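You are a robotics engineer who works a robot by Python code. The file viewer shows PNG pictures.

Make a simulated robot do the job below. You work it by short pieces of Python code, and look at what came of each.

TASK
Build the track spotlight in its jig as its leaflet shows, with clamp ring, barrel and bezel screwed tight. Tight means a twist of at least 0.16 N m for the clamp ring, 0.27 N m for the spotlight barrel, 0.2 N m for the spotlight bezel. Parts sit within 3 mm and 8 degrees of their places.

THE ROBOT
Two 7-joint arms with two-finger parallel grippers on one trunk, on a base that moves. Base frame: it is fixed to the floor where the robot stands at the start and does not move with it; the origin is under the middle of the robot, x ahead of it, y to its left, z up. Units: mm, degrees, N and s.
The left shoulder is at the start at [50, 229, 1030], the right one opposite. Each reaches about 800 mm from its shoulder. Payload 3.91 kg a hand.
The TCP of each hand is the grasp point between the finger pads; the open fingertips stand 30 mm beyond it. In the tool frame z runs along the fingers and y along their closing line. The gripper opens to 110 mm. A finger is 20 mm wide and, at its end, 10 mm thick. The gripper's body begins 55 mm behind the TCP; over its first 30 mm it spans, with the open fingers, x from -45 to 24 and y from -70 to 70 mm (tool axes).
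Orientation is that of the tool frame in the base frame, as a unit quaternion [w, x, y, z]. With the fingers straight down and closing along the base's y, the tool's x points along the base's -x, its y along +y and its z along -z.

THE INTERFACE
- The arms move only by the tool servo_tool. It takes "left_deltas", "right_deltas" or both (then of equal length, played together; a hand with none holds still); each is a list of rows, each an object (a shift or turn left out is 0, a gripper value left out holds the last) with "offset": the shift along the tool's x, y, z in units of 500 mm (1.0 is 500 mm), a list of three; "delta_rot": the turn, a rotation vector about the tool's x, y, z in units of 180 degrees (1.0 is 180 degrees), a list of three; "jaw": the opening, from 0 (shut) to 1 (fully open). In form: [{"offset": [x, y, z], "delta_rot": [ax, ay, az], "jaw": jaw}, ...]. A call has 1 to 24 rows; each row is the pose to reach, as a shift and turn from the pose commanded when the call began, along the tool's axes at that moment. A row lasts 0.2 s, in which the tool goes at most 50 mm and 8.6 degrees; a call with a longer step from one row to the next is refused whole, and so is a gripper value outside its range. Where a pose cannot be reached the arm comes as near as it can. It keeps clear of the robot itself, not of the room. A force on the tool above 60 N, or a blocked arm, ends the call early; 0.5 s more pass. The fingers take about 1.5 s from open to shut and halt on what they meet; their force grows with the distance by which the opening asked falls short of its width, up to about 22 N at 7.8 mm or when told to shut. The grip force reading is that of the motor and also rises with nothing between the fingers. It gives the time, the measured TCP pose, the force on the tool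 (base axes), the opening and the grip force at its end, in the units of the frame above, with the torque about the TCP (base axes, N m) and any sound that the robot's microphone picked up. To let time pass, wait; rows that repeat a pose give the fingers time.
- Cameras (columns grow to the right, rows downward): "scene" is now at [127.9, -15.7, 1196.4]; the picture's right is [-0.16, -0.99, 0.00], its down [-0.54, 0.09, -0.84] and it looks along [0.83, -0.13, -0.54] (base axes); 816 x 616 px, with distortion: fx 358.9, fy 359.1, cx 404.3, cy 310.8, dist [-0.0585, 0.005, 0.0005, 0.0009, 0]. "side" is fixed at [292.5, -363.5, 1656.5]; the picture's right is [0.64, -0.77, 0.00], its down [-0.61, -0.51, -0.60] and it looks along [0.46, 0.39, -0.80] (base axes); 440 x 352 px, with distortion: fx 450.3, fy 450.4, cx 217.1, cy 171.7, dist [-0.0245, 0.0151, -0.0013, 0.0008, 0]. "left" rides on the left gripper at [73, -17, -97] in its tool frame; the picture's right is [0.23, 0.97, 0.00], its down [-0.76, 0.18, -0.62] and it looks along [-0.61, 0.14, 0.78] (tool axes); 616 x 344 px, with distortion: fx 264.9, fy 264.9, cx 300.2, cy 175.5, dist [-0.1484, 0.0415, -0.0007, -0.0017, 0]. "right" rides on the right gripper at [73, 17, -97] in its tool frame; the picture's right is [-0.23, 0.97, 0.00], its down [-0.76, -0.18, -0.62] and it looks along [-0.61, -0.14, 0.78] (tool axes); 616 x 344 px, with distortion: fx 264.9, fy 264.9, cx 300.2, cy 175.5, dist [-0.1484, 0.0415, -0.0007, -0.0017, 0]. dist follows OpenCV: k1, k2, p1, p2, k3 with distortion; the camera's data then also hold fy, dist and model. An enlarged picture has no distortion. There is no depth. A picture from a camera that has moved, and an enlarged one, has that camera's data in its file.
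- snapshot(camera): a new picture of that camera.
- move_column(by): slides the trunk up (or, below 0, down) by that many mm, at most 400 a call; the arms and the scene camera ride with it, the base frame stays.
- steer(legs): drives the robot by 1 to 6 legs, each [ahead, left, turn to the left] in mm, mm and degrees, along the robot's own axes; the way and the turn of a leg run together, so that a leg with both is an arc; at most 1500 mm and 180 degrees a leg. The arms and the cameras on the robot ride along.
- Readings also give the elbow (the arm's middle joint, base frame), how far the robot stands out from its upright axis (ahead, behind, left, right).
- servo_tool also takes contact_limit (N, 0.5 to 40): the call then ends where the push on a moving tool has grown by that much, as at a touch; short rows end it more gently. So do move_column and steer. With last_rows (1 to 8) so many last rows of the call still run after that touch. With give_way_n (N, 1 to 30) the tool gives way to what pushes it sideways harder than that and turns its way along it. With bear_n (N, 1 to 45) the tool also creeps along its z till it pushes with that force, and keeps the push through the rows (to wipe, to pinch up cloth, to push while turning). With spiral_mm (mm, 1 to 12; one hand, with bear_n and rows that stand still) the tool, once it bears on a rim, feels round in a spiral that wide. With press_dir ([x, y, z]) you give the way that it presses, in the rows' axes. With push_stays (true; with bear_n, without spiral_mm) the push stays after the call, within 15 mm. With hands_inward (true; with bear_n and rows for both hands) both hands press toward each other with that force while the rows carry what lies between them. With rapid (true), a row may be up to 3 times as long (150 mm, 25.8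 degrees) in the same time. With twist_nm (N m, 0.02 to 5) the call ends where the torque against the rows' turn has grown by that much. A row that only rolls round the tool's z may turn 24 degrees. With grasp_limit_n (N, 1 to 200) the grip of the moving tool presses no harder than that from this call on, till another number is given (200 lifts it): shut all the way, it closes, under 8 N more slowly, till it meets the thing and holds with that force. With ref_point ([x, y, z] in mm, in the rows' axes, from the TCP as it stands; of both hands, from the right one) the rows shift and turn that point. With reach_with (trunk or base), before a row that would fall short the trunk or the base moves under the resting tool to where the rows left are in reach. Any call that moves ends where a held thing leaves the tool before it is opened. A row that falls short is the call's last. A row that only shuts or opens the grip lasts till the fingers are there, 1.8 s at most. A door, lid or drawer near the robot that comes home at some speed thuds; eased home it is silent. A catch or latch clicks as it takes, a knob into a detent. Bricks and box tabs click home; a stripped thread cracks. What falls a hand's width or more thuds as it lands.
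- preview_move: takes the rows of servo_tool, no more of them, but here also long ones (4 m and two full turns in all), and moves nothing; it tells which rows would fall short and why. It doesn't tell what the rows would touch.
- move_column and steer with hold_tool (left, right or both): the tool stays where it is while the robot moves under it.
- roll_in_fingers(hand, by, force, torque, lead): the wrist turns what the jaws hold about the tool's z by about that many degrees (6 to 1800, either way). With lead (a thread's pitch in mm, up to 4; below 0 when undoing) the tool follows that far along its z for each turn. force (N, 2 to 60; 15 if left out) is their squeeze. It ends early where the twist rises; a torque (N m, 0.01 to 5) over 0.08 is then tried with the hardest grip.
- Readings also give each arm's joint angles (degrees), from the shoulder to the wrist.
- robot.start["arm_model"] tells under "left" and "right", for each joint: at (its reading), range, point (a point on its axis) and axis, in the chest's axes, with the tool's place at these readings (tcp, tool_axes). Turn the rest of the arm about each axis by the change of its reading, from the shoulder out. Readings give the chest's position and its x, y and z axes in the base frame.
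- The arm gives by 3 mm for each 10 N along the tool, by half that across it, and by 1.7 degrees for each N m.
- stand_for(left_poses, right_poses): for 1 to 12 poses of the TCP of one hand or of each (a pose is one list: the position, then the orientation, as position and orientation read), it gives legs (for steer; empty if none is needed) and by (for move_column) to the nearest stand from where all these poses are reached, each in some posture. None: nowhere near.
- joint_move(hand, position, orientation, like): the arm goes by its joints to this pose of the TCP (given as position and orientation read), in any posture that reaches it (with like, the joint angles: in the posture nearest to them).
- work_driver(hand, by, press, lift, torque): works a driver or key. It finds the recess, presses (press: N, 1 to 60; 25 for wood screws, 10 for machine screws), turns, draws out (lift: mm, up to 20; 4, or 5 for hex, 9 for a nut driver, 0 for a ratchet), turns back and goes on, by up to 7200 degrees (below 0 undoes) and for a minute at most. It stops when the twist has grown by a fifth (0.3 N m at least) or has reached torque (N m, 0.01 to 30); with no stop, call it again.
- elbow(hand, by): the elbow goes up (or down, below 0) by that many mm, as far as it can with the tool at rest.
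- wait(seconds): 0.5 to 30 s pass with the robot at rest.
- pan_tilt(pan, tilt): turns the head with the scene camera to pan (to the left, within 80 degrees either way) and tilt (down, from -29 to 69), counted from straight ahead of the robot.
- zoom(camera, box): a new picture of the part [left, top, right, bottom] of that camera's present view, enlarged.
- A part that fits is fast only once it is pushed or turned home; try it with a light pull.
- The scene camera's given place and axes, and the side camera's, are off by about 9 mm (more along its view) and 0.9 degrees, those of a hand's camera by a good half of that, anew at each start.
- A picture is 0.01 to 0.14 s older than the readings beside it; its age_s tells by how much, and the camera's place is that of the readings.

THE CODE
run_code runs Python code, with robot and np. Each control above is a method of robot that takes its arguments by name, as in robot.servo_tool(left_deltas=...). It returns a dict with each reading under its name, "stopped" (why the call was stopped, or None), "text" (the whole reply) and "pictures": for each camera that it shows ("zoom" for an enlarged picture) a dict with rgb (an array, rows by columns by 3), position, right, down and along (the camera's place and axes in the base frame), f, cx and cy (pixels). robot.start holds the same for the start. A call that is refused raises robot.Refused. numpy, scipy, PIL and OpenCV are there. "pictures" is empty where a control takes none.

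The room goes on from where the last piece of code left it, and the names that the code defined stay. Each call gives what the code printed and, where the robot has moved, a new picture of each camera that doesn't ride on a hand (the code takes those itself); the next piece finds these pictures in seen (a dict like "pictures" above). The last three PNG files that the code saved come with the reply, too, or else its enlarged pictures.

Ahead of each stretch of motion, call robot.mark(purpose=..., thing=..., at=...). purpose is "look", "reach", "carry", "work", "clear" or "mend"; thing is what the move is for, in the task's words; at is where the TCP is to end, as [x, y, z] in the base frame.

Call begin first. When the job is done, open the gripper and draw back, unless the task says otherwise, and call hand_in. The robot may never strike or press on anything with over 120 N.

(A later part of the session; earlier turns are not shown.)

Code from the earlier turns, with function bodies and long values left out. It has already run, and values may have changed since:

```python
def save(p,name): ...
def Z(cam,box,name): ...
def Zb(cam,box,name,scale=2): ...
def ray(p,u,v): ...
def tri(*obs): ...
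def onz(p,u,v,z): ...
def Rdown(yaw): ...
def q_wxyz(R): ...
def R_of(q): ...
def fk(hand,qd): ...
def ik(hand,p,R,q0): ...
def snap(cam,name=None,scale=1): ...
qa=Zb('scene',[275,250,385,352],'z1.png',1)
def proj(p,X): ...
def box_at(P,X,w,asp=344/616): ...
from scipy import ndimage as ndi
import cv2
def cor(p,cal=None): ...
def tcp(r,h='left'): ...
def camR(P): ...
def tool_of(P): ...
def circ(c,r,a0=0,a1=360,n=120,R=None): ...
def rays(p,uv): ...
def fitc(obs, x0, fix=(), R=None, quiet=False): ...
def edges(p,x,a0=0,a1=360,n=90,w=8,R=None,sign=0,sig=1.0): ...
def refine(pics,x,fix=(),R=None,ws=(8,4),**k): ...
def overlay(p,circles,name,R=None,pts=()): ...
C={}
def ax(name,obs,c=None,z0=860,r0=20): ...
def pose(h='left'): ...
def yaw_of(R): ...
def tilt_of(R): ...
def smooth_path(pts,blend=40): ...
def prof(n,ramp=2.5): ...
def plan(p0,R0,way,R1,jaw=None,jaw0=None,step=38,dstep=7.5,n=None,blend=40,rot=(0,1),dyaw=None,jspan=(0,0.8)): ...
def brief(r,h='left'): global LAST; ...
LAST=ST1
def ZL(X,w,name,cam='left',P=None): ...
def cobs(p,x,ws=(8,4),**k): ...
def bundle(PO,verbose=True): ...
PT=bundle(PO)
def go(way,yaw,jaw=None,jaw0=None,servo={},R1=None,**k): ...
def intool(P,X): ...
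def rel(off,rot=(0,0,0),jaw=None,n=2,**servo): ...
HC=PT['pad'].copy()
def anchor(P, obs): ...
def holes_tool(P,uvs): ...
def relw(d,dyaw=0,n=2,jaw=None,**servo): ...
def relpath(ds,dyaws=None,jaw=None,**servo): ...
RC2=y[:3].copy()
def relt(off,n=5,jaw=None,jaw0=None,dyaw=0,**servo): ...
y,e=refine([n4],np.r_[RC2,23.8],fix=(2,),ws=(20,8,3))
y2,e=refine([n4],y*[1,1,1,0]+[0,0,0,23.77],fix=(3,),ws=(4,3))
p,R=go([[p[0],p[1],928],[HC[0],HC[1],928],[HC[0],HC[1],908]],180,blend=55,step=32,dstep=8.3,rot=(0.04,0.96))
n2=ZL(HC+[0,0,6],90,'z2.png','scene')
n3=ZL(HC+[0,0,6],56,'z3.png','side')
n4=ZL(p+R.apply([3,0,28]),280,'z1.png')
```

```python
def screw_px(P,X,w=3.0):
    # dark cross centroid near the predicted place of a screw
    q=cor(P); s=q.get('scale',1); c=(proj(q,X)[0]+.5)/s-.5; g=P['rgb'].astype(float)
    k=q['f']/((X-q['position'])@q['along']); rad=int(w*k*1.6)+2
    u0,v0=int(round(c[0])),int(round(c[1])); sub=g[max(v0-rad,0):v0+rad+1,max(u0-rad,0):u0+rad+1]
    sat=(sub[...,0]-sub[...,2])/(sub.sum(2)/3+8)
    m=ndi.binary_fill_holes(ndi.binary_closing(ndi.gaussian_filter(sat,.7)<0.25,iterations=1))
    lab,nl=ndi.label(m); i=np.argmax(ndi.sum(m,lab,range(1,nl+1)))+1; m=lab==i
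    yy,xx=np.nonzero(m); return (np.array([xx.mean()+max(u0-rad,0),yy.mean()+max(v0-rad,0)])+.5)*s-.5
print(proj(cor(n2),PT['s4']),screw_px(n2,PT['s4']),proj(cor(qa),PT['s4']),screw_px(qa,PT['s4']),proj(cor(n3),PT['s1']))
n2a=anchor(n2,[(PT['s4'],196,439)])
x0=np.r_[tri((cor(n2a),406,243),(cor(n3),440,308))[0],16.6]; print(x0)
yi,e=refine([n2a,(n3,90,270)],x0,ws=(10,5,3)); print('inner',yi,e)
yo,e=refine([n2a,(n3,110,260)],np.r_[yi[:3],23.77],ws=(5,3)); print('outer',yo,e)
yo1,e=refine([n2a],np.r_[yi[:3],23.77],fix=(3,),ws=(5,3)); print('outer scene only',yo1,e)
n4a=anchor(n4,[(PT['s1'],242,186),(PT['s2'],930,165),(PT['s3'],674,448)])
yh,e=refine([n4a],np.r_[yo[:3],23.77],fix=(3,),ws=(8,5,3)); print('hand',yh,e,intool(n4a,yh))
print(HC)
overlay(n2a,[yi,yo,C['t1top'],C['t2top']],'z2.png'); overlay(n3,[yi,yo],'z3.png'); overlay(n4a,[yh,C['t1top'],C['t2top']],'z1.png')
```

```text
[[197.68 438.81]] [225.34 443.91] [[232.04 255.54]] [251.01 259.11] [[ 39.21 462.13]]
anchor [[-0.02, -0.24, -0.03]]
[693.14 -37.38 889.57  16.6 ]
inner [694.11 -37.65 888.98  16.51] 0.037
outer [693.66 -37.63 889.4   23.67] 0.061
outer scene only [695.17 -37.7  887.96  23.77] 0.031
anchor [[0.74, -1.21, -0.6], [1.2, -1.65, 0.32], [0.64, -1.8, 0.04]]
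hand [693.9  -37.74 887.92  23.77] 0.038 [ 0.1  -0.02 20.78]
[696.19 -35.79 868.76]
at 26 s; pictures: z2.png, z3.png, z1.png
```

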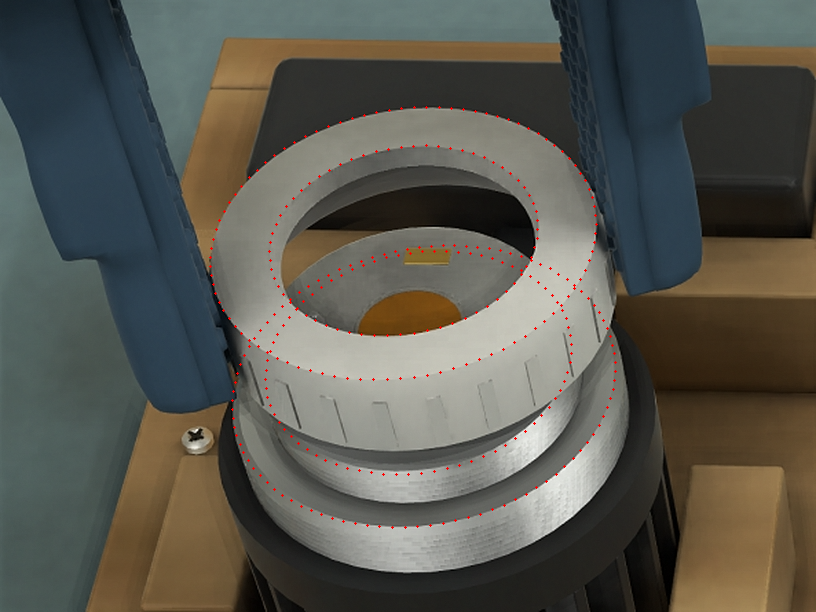

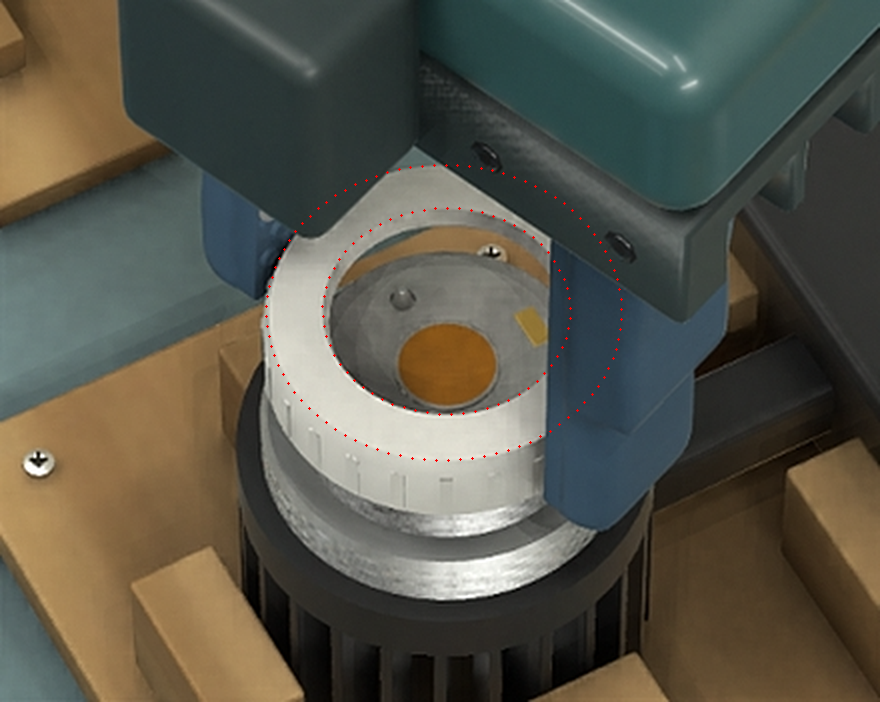

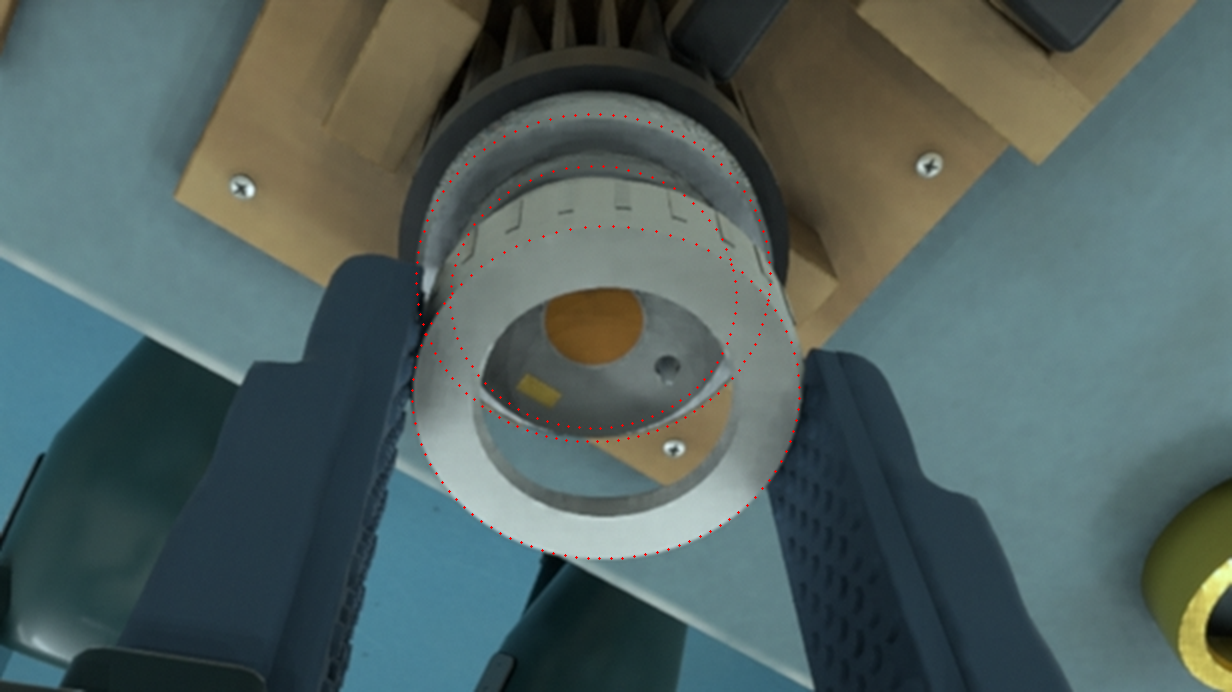

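```python
p,R=relw([1.9,1.9,-5.0],0,n=3)
def look3(X,ws=(90,56,280)):
    p,R=pose()
    return ZL(X,ws[0],'z2.png','scene'),ZL(X,ws[1],'z3.png','side'),ZL(p+R.apply([3,0,28]),ws[2],'z1.png')
def match(P,Pref,X,uv_ref,half=14,srch=12):
    # find in P the patch that lies round uv_ref in Pref (same camera, like scale)
    s=P.get('scale',1); sr=Pref.get('scale',1)
    a=(np.array(uv_ref)+.5)/sr-.5; c=(proj(cor(P),X)[0]+.5)/s-.5
    k=P['f']/Pref['f']
    M=np.array([[1/k,0,a[0]-half/k],[0,1/k,a[1]-half/k]])
    T=cv2.warpAffine(Pref['rgb'].astype(np.float32),M,(2*half+1,2*half+1),flags=cv2.INTER_LINEAR|cv2.WARP_INVERSE_MAP)
    u0,v0=int(round(c[0]))-half-srch,int(round(c[1]))-half-srch
    W=P['rgb'].astype(np.float32)[v0:v0+2*(half+srch)+1,u0:u0+2*(half+srch)+1]
    m=cv2.matchTemplate(W,T,cv2.TM_CCOEFF_NORMED); j,i=np.unravel_index(m.argmax(),m.shape)
    def sub(a,b,c): return (a-c)/(2*(a-2*b+c))
    du=sub(*m[j,i-1:i+2]) if 0<i<m.shape[1]-1 else 0; dv=sub(*m[j-1:j+2,i]) if 0<j<m.shape[0]-1 else 0
    return (np.array([u0+i+half+du,v0+j+half+dv])+.5)*s-.5,float(m.max())
def scene_anchor(P):
    obs=[]
    for k in ('s1','s2','s3','s4'):
        c=proj(cor(P),PT[k])[0]
        if 30<c[0]<786 and 30<c[1]<582:
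            uv,sc_=match(P,qa,PT[k],proj(cor(qa),PT[k])[0])
            if sc_>0.8: obs.append((PT[k],*uv))
    return anchor(P,obs) if obs else P
n2,n3,n4=look3(HC+[0,0,3]); n2a=scene_anchor(n2)
x0=np.r_[696.2,-35.8,883.7,16.55]
yi,e=refine([n2a,(n3,90,270)],x0,ws=(10,5,3)); print('inner',yi,e)
yo,e=refine([n2a,(n3,110,260)],np.r_[yi[:3],23.77],ws=(5,3)); print('outer',yo,e)
yo1,e=refine([n2a],np.r_[yi[:3],23.77],fix=(3,),ws=(5,3)); print('outer scene only',yo1,e)
overlay(n2a,[yi,yo],'z2.png'); print(proj(cor(n4),[PT[k] for k in ('s1','s2','s3')]))
```

```text
left_position: [695.1, -36.3, 903.6]
left_ft_force: [0.2, 0.9, -0.7]
left_wrist_torque: [0.0, -0.01, -0.02]
left_width: 48.4
left_gripper_force: 14.6
left_joint angles: [125.8, 29.1, -118.2, 114.7, -64.1, 70.6, 93.9]
left_elbow: [697.0, 248.1, 1186.0]
left joints allow a turn about the tool's z of: [270.0, -100.0]
chest position: [306.0, 10.4, 1029.3]
t 26.7 TCP [695.64 -34.85 903.31] yaw 179.72 tilt [-0.05  0.17]
anchor [[0.01, 0.01, 0.01]]
inner [696.16 -35.7  883.87  16.54] 0.063
outer [695.72 -35.66 884.31  23.7 ] 0.089
outer scene only [697.14 -35.67 882.97  23.77] 0.033
[[249.92 210.53]
 [950.72 188.3 ]
 [688.08 473.4 ]]
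at 27 s; pictures: scene, side, z3.png, z1.png, z2.png
```

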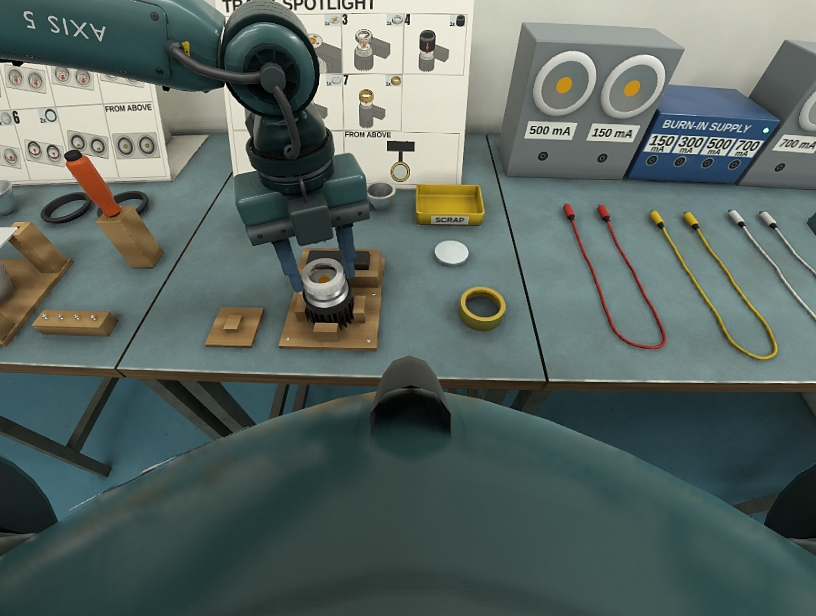

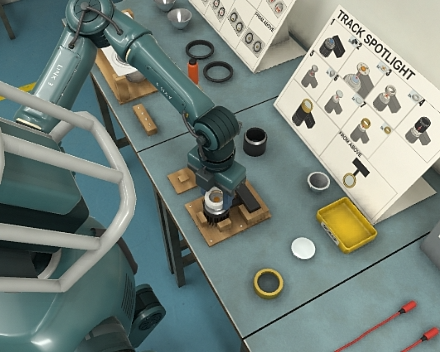

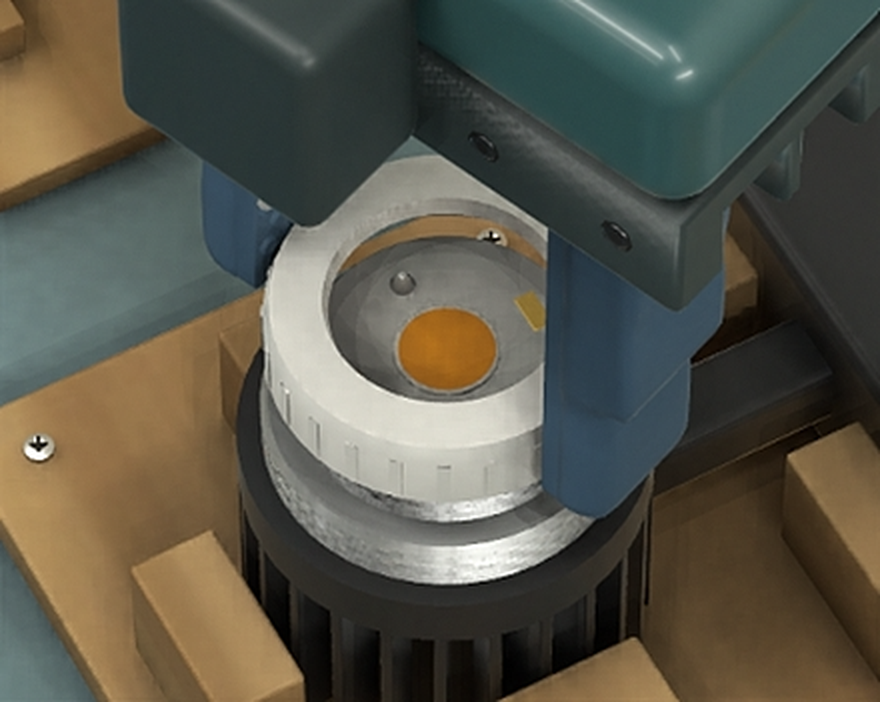

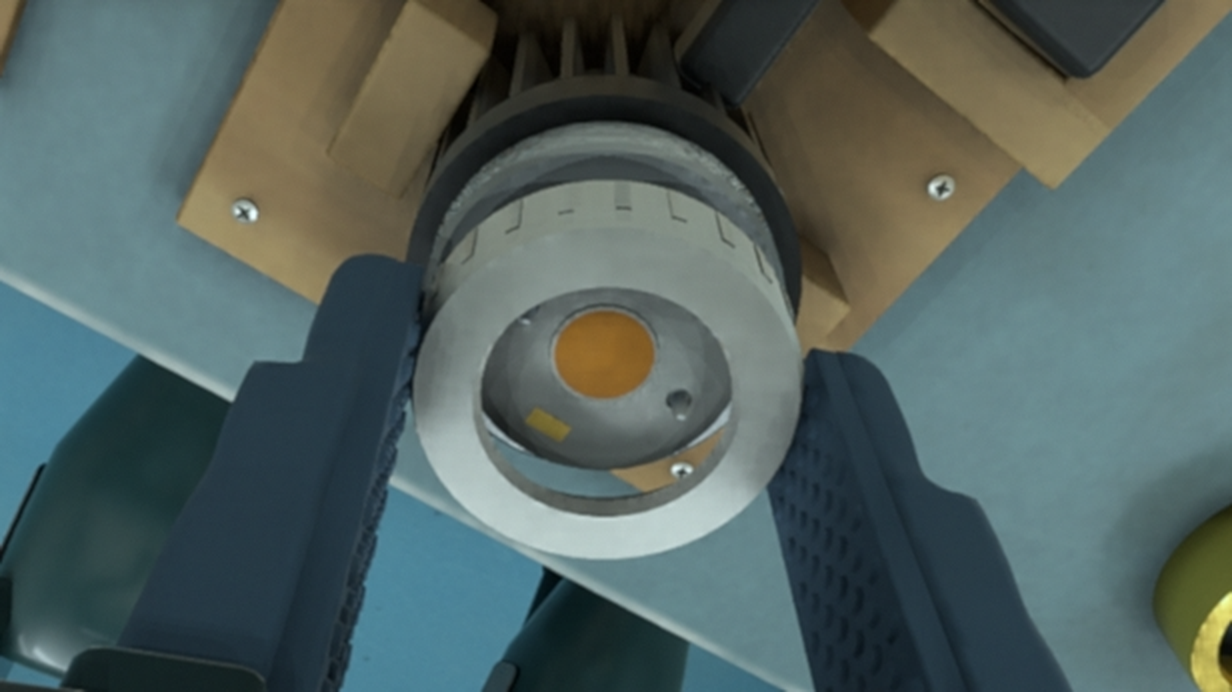

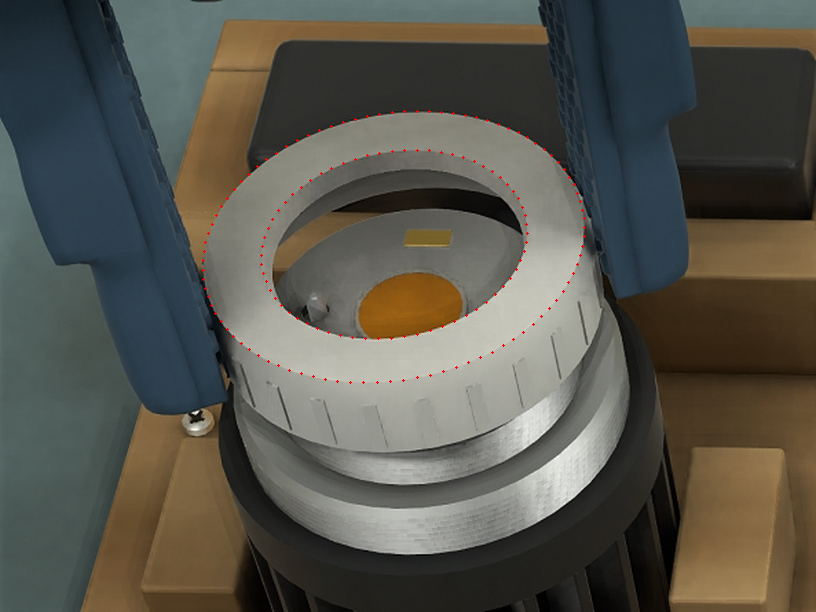

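```python
p,R=relpath([[0,0,-z] for z in (1.5,3.5,5,6,7,8,9,10,11)],contact_limit=3)
n2,n3,n4=look3(HC+[0,0,3]); n2a=scene_anchor(n2)
def ringfit(P,z0):
    y,e=refine([P],np.r_[HC[0],HC[1],z0,23.7],fix=(0,1),ws=(12,6,3)); print('on axis',y,e)
    y2,e=refine([P],y,fix=(2,),ws=(4,3)); print('free xy',y2,e); return y
y=ringfit(n2a,p[2]-20); overlay(n2a,[y],'z2.png')
```

```text
left_position: [696.4, -36.8, 896.2]
left_ft_force: [-0.1, 0.5, 0.3]
left_wrist_torque: [0.05, 0.05, 0.02]
left_width: 48.4
left_gripper_force: 14.7
left_joint angles: [125.0, 28.8, -118.7, 114.7, -65.0, 69.9, 94.2]
left_elbow: [701.2, 248.0, 1182.1]
left joints allow a turn about the tool's z of: [270.0, -100.0]
chest position: [305.9, 10.3, 1029.3]
stopped in row 8 (left hand): the force on the tool changed by as much as was asked; the commanded pose now lies on the row's line, as far along as the tool got
t 28.8 TCP [695.27 -37.56 895.57] yaw 179.84 tilt [-0.17  0.14]
on axis [696.19 -35.79 877.33  23.61] 0.169
free xy [696.18 -36.04 877.33  23.63] 0.023
at 29 s; pictures: scene, side, z3.png, z1.png, z2.png
```

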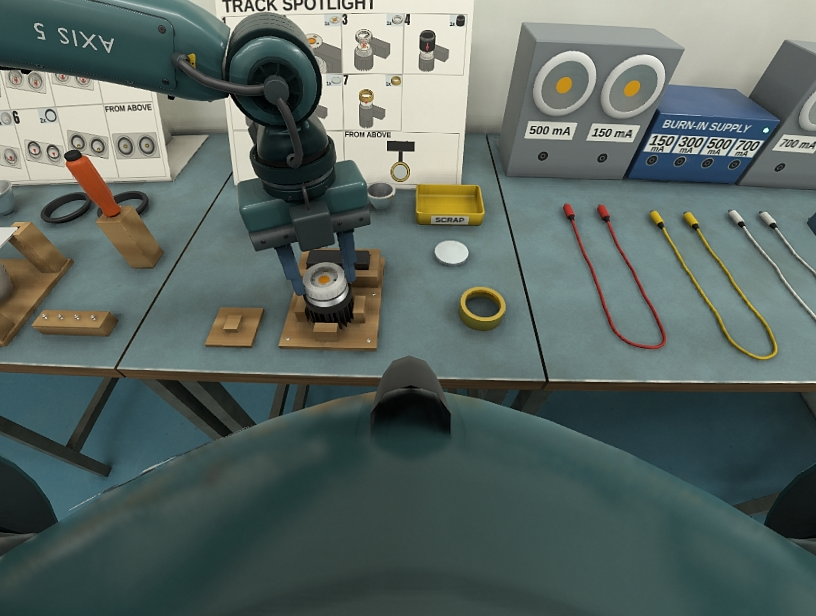

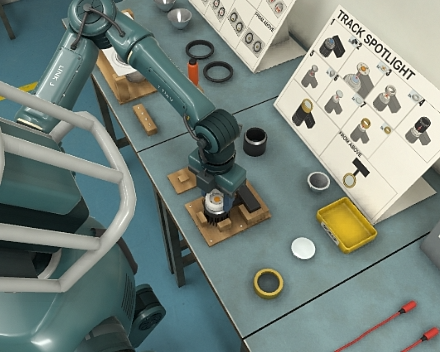

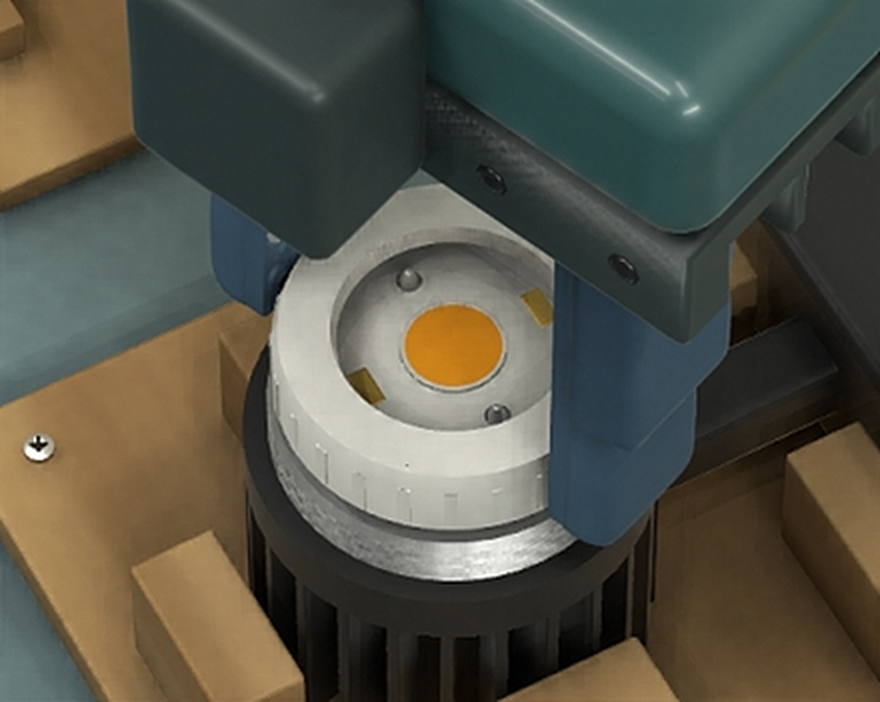

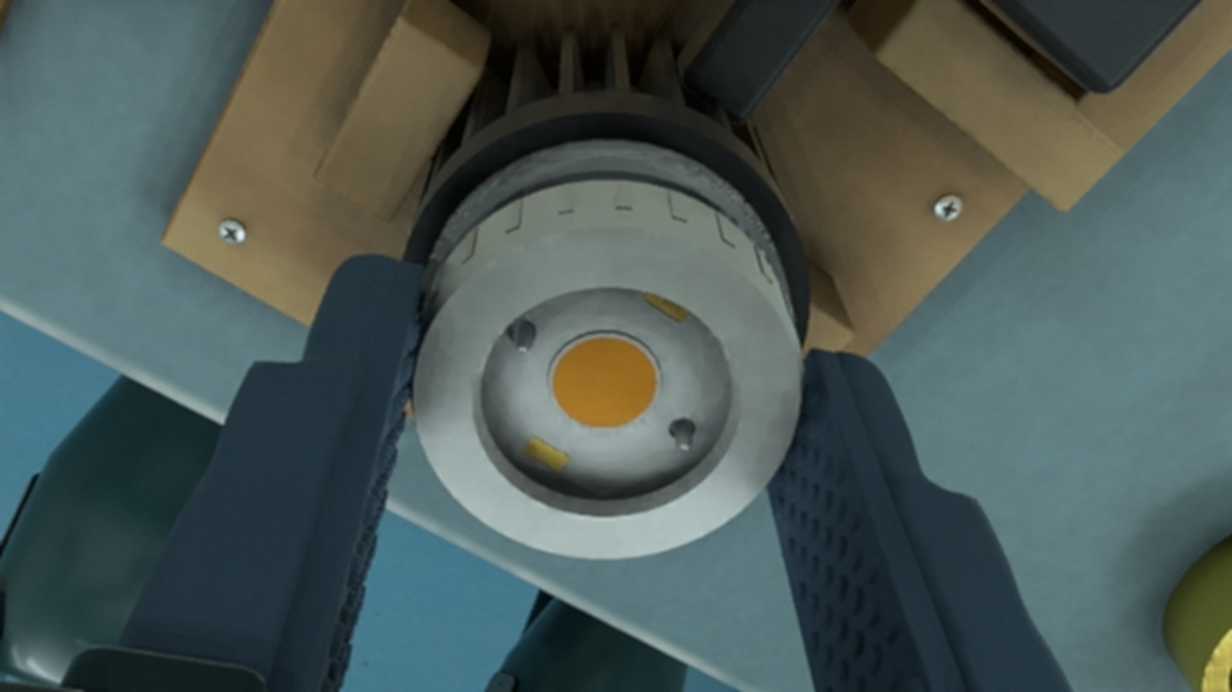

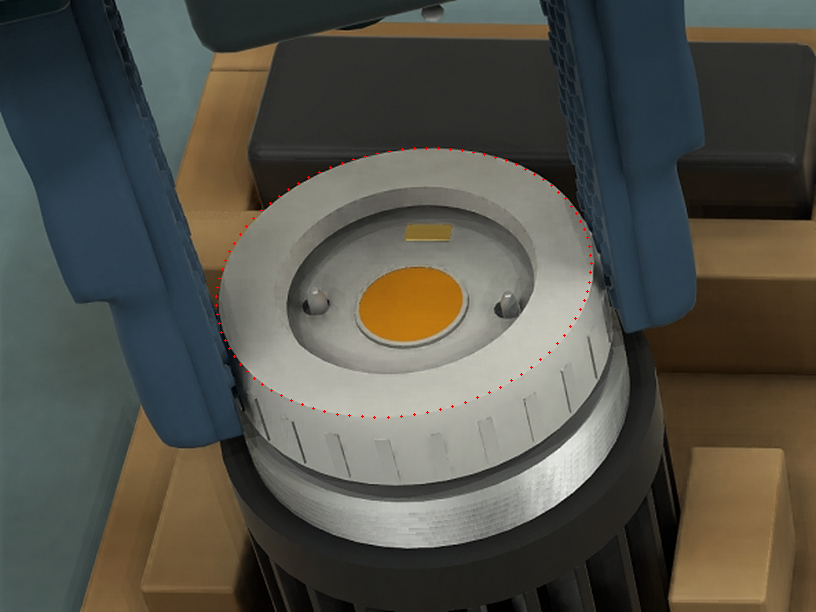

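```python
def turn(deg,step=22,dz=0,jaw=None,ramp=1.5,**servo):
    n=1
    while np.max(np.diff(np.r_[0,prof(n,ramp)]))*abs(deg)>step: n+=1
    rows=[]
    for u in prof(n,ramp):
        row={'offset':[0,0,float(dz*u/500)],'delta_rot':[0,0,float(deg*u/180)]}
        if jaw is not None: row['jaw']=jaw
        rows.append(row)
    return rows
rows=turn(255,step=18); print(len(rows),robot.preview_move(left_deltas=rows)['text'])
robot.mark(purpose='work',thing='clamp ring',at=[696.5,-36,893])
p,R=brief(robot.servo_tool(left_deltas=rows,bear_n=3,twist_nm=0.12))
n2,n3,n4=look3(HC+[0,0,3]); n2a=scene_anchor(n2)
def ring2(z0):
    y,e=refine([n2a,n3],np.r_[696.6,-36,z0,16.55],fix=(3,),ws=(12,6,3)); print('ring inner',y,e)
    em,e=refine([n2a,n3],np.r_[696.6,-36,871.1,6.65],fix=(2,3),ws=(8,3)); print('emitter',em,e)
    overlay(n2a,[y,em],'z2.png'); overlay(n3,[y,em],'z3.png'); return y
y=ring2(876)
```

```text
16 every row is in reach
left_position: [696.4, -38.2, 895.1]
left_ft_force: [0.2, -0.8, 3.3]
left_wrist_torque: [0.01, -0.02, 0.04]
left_width: 48.4
left_gripper_force: 14.5
left_joint angles: [100.4, 34.3, -91.0, 114.7, -80.1, 91.0, -154.2]
left_elbow: [734.9, 260.2, 1076.0]
left joints allow a turn about the tool's z of: [20.0, -350.0]
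chest position: [304.1, 10.2, 1029.7]
t 32.5 TCP [696.54 -37.27 894.7 ] yaw -75.34 tilt [-0.05  0.15]
anchor [[-0.03, -0.05, -0.03]]
ring inner [696.62 -36.48 875.75  16.55] 0.072
emitter [697.34 -36.08 871.1    6.65] 0.045
at 33 s; pictures: scene, side, z1.png, z2.png, z3.png
```

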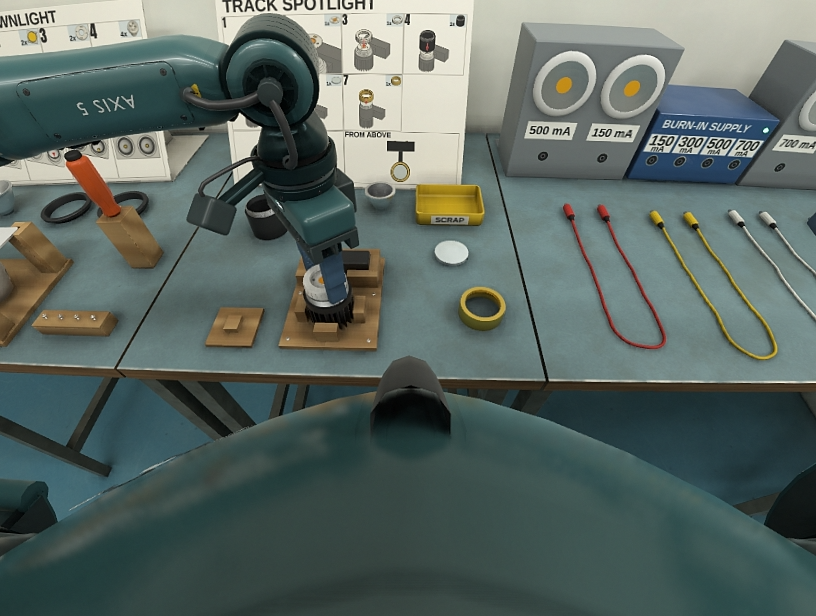

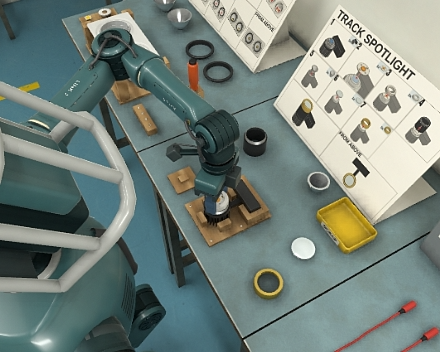

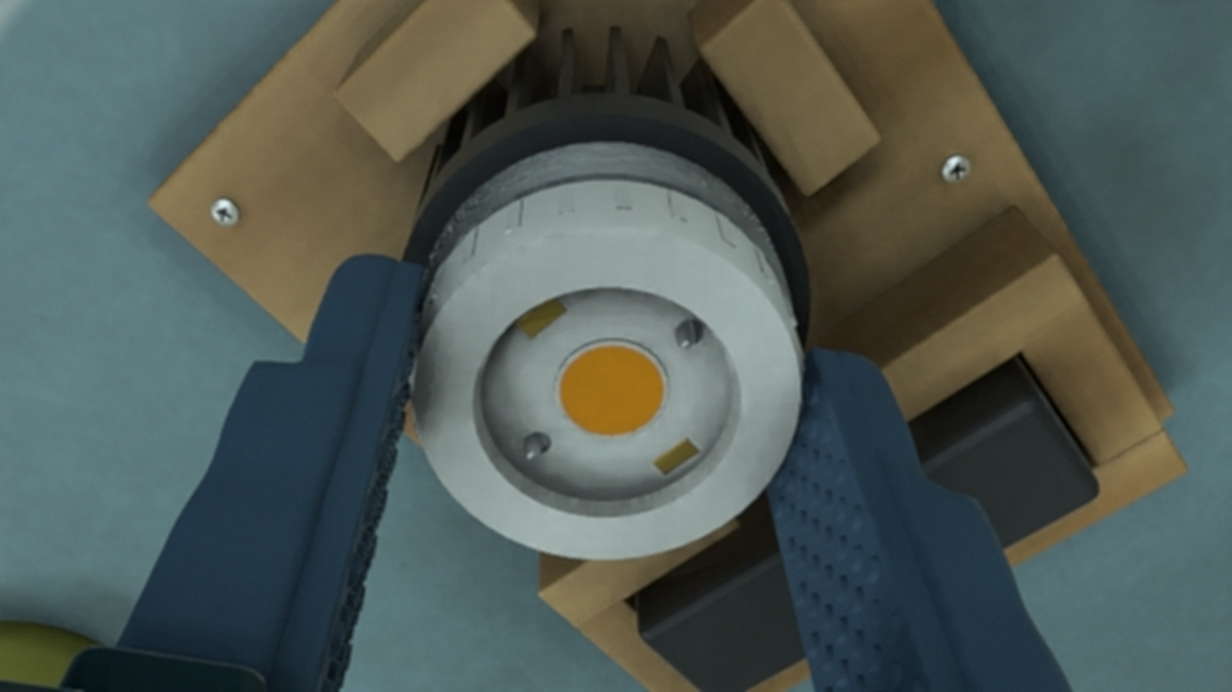

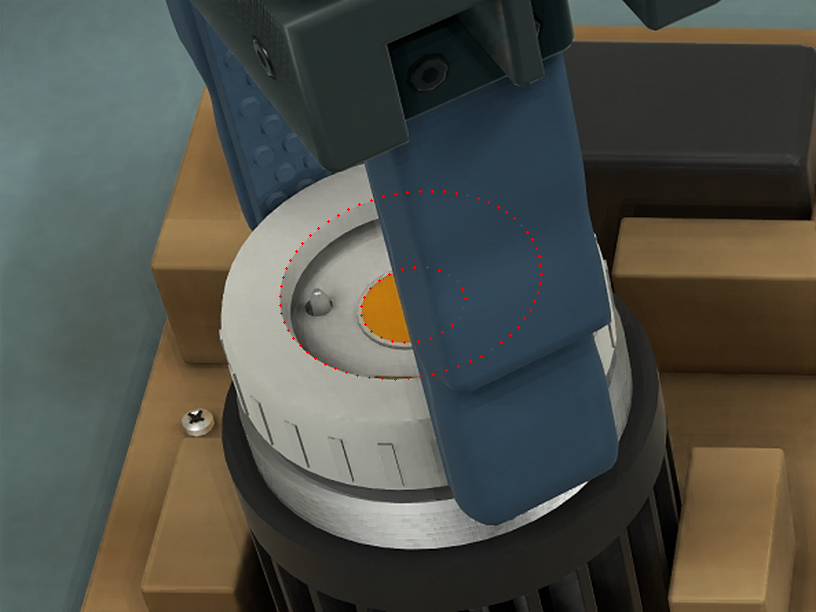

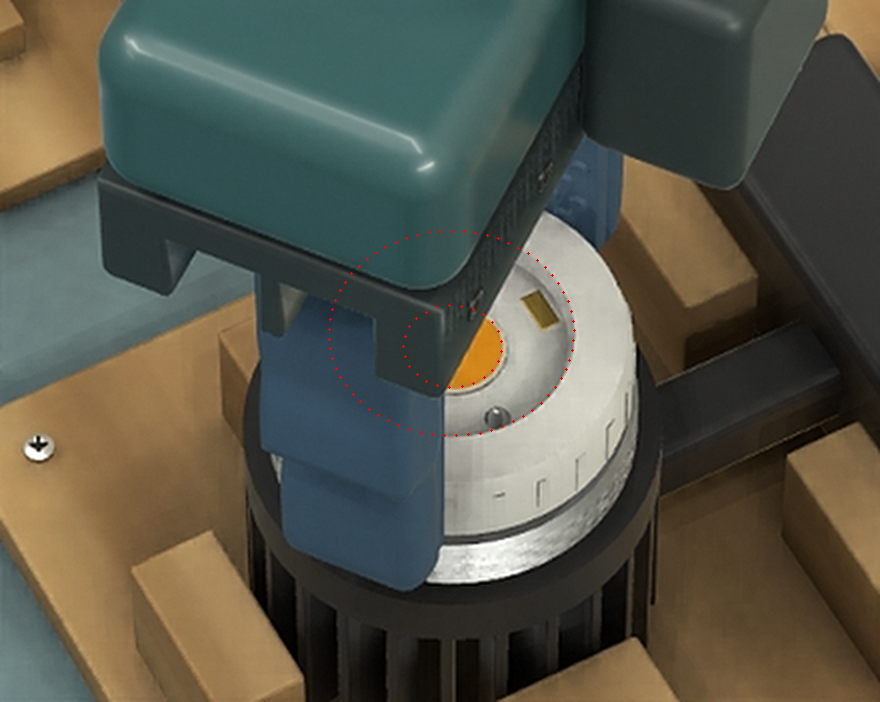

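```python
def regrip(back,openw,grip,lift=0.0):
    j=openw/110
    rows=[{'offset':[0,0,-lift/500],'jaw':j}]
    for row in turn(-back,step=23.5,ramp=1.2,jaw=j):
        row['offset']=[0,0,-lift/500]; rows.append(row)
    rows.append(dict(rows[-1],jaw=0))
    return robot.servo_tool(left_deltas=rows,grasp_limit_n=grip)
p,R=brief(regrip(315,57,6,lift=0.9))
try:
    r=robot.servo_tool(left_deltas=turn(315,step=20,dz=0.88),twist_nm=0.1)
except robot.Refused as ex:
    print('refused',ex); r=robot.servo_tool(left_deltas=turn(315,step=20),twist_nm=0.1,bear_n=1.5)
p,R=brief(r)
n2,n3,n4=look3(HC+[0,0,3]); n2a=scene_anchor(n2); y=ring2(875)
```

```text
left_position: [696.1, -35.0, 895.3]
left_ft_force: [-0.7, -0.4, 0.0]
left_wrist_torque: [-0.01, 0.01, -0.02]
left_width: 48.4
left_gripper_force: 6.0
left_joint angles: [121.5, 30.5, -115.1, 115.0, -68.0, 72.4, 155.7]
left_elbow: [708.6, 253.8, 1169.9]
left joints allow a turn about the tool's z of: [330.0, -40.0]
chest position: [304.5, 10.6, 1031.3]
t 37.7 TCP [696.2  -36.26 895.44] yaw -120.30 tilt [-0.08 -0.09]
left_position: [695.5, -36.7, 894.1]
left_ft_force: [-0.5, 0.0, -0.4]
left_wrist_torque: [0.01, 0.03, -0.01]
left_width: 48.4
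left_gripper_force: 5.9
left_joint angles: [100.4, 34.4, -91.1, 114.8, -80.0, 91.0, -154.1]
left_elbow: [737.2, 263.4, 1076.6]
left joints allow a turn about the tool's z of: [20.0, -350.0]
chest position: [304.0, 10.0, 1028.7]
t 42.1 TCP [696.45 -38.38 895.91] yaw -75.42 tilt [-0.05  0.23]
anchor [[-0.02, -0.06, -0.03]]
ring inner [696.22 -36.68 875.2   16.55] 0.058
emitter [697.14 -36.18 871.1    6.65] 0.079
at 42 s; pictures: scene, side, z1.png, z2.png, z3.png
```

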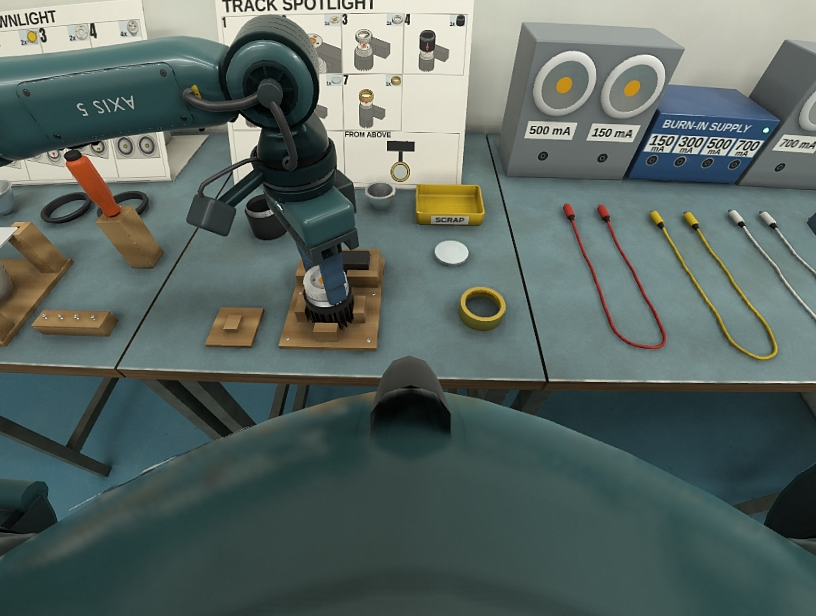

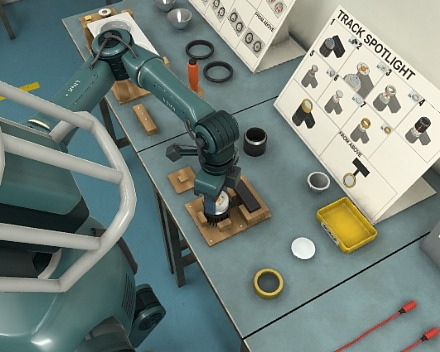

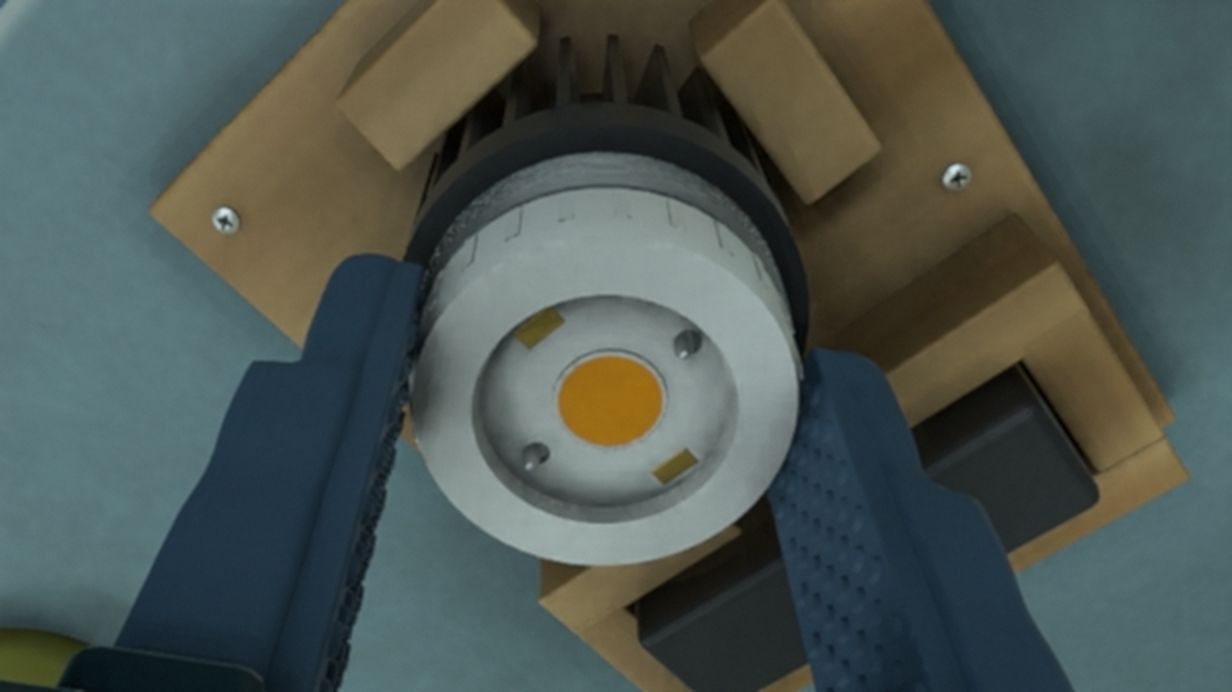

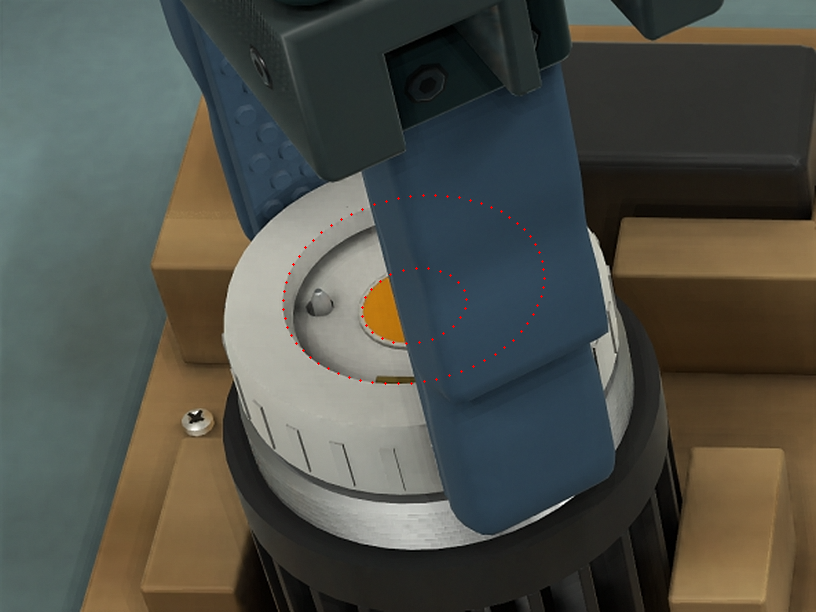

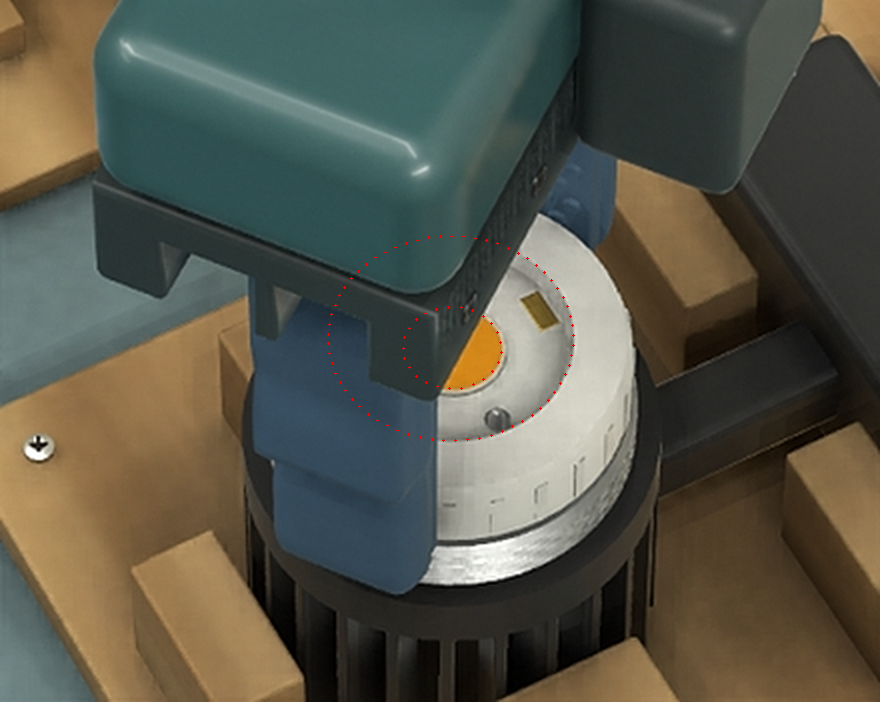

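```python
def ringtool(P):
    tp,tR=tool_of(P)
    y,e=refine([P],np.r_[tp+tR.apply([0,0,20.5]),16.55],fix=(3,),ws=(8,4,3)); a=intool(P,y)
    em,e2=refine([P],np.r_[tp+tR.apply([0,0,24]),6.65],fix=(2,3),ws=(10,4,3))
    print('ring in tool',a,e,'emitter (z=24)',intool(P,em))
ringtool(n4)
p,R=brief(regrip(315,57,6,lift=0.2))
p,R=brief(robot.servo_tool(left_deltas=turn(315,step=18,dz=0.7),twist_nm=0.1))
n2,n3,n4=look3(HC+[0,0,3]); n2a=scene_anchor(n2); y=ring2(874.4); ringtool(n4)
```

```text
ring in tool [-1.03  0.08 21.07] 0.023 emitter (z=24) [-0.47  0.65 24.  ]
left_position: [696.1, -36.1, 895.3]
left_ft_force: [-0.2, 0.3, 2.6]
left_wrist_torque: [0.04, 0.05, 0.01]
left_width: 48.4
left_gripper_force: 6.0
left_joint angles: [121.7, 30.2, -115.2, 114.9, -67.7, 72.4, 155.9]
left_elbow: [706.0, 251.6, 1168.3]
left joints allow a turn about the tool's z of: [330.0, -40.0]
chest position: [305.2, 10.8, 1031.2]
t 47.5 TCP [696.89 -35.72 895.48] yaw -120.08 tilt [-0.08  0.04]
left_position: [695.0, -36.1, 894.7]
left_ft_force: [0.1, 0.8, 1.6]
left_wrist_torque: [-0.02, 0.03, 0.03]
left_width: 48.4
left_gripper_force: 6.4
left_joint angles: [100.1, 34.5, -90.9, 115.0, -80.5, 91.0, -154.2]
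left_elbow: [737.3, 263.1, 1078.2]
left joints allow a turn about the tool's z of: [20.0, -350.0]
chest position: [303.7, 11.1, 1030.0]
t 51.7 TCP [696.2  -35.19 894.  ] yaw -75.62 tilt [0.12 0.06]
anchor [[-0.02, 0.01, -0.02]]
ring inner [696.28 -36.03 874.02  16.55] 0.07
emitter [697.08 -35.64 871.1    6.65] 0.045
ring in tool [-0.52  0.08 21.96] 0.018 emitter (z=24) [ 0.01  0.66 24.  ]
at 52 s; pictures: scene, side, z1.png, z2.png, z3.png
```

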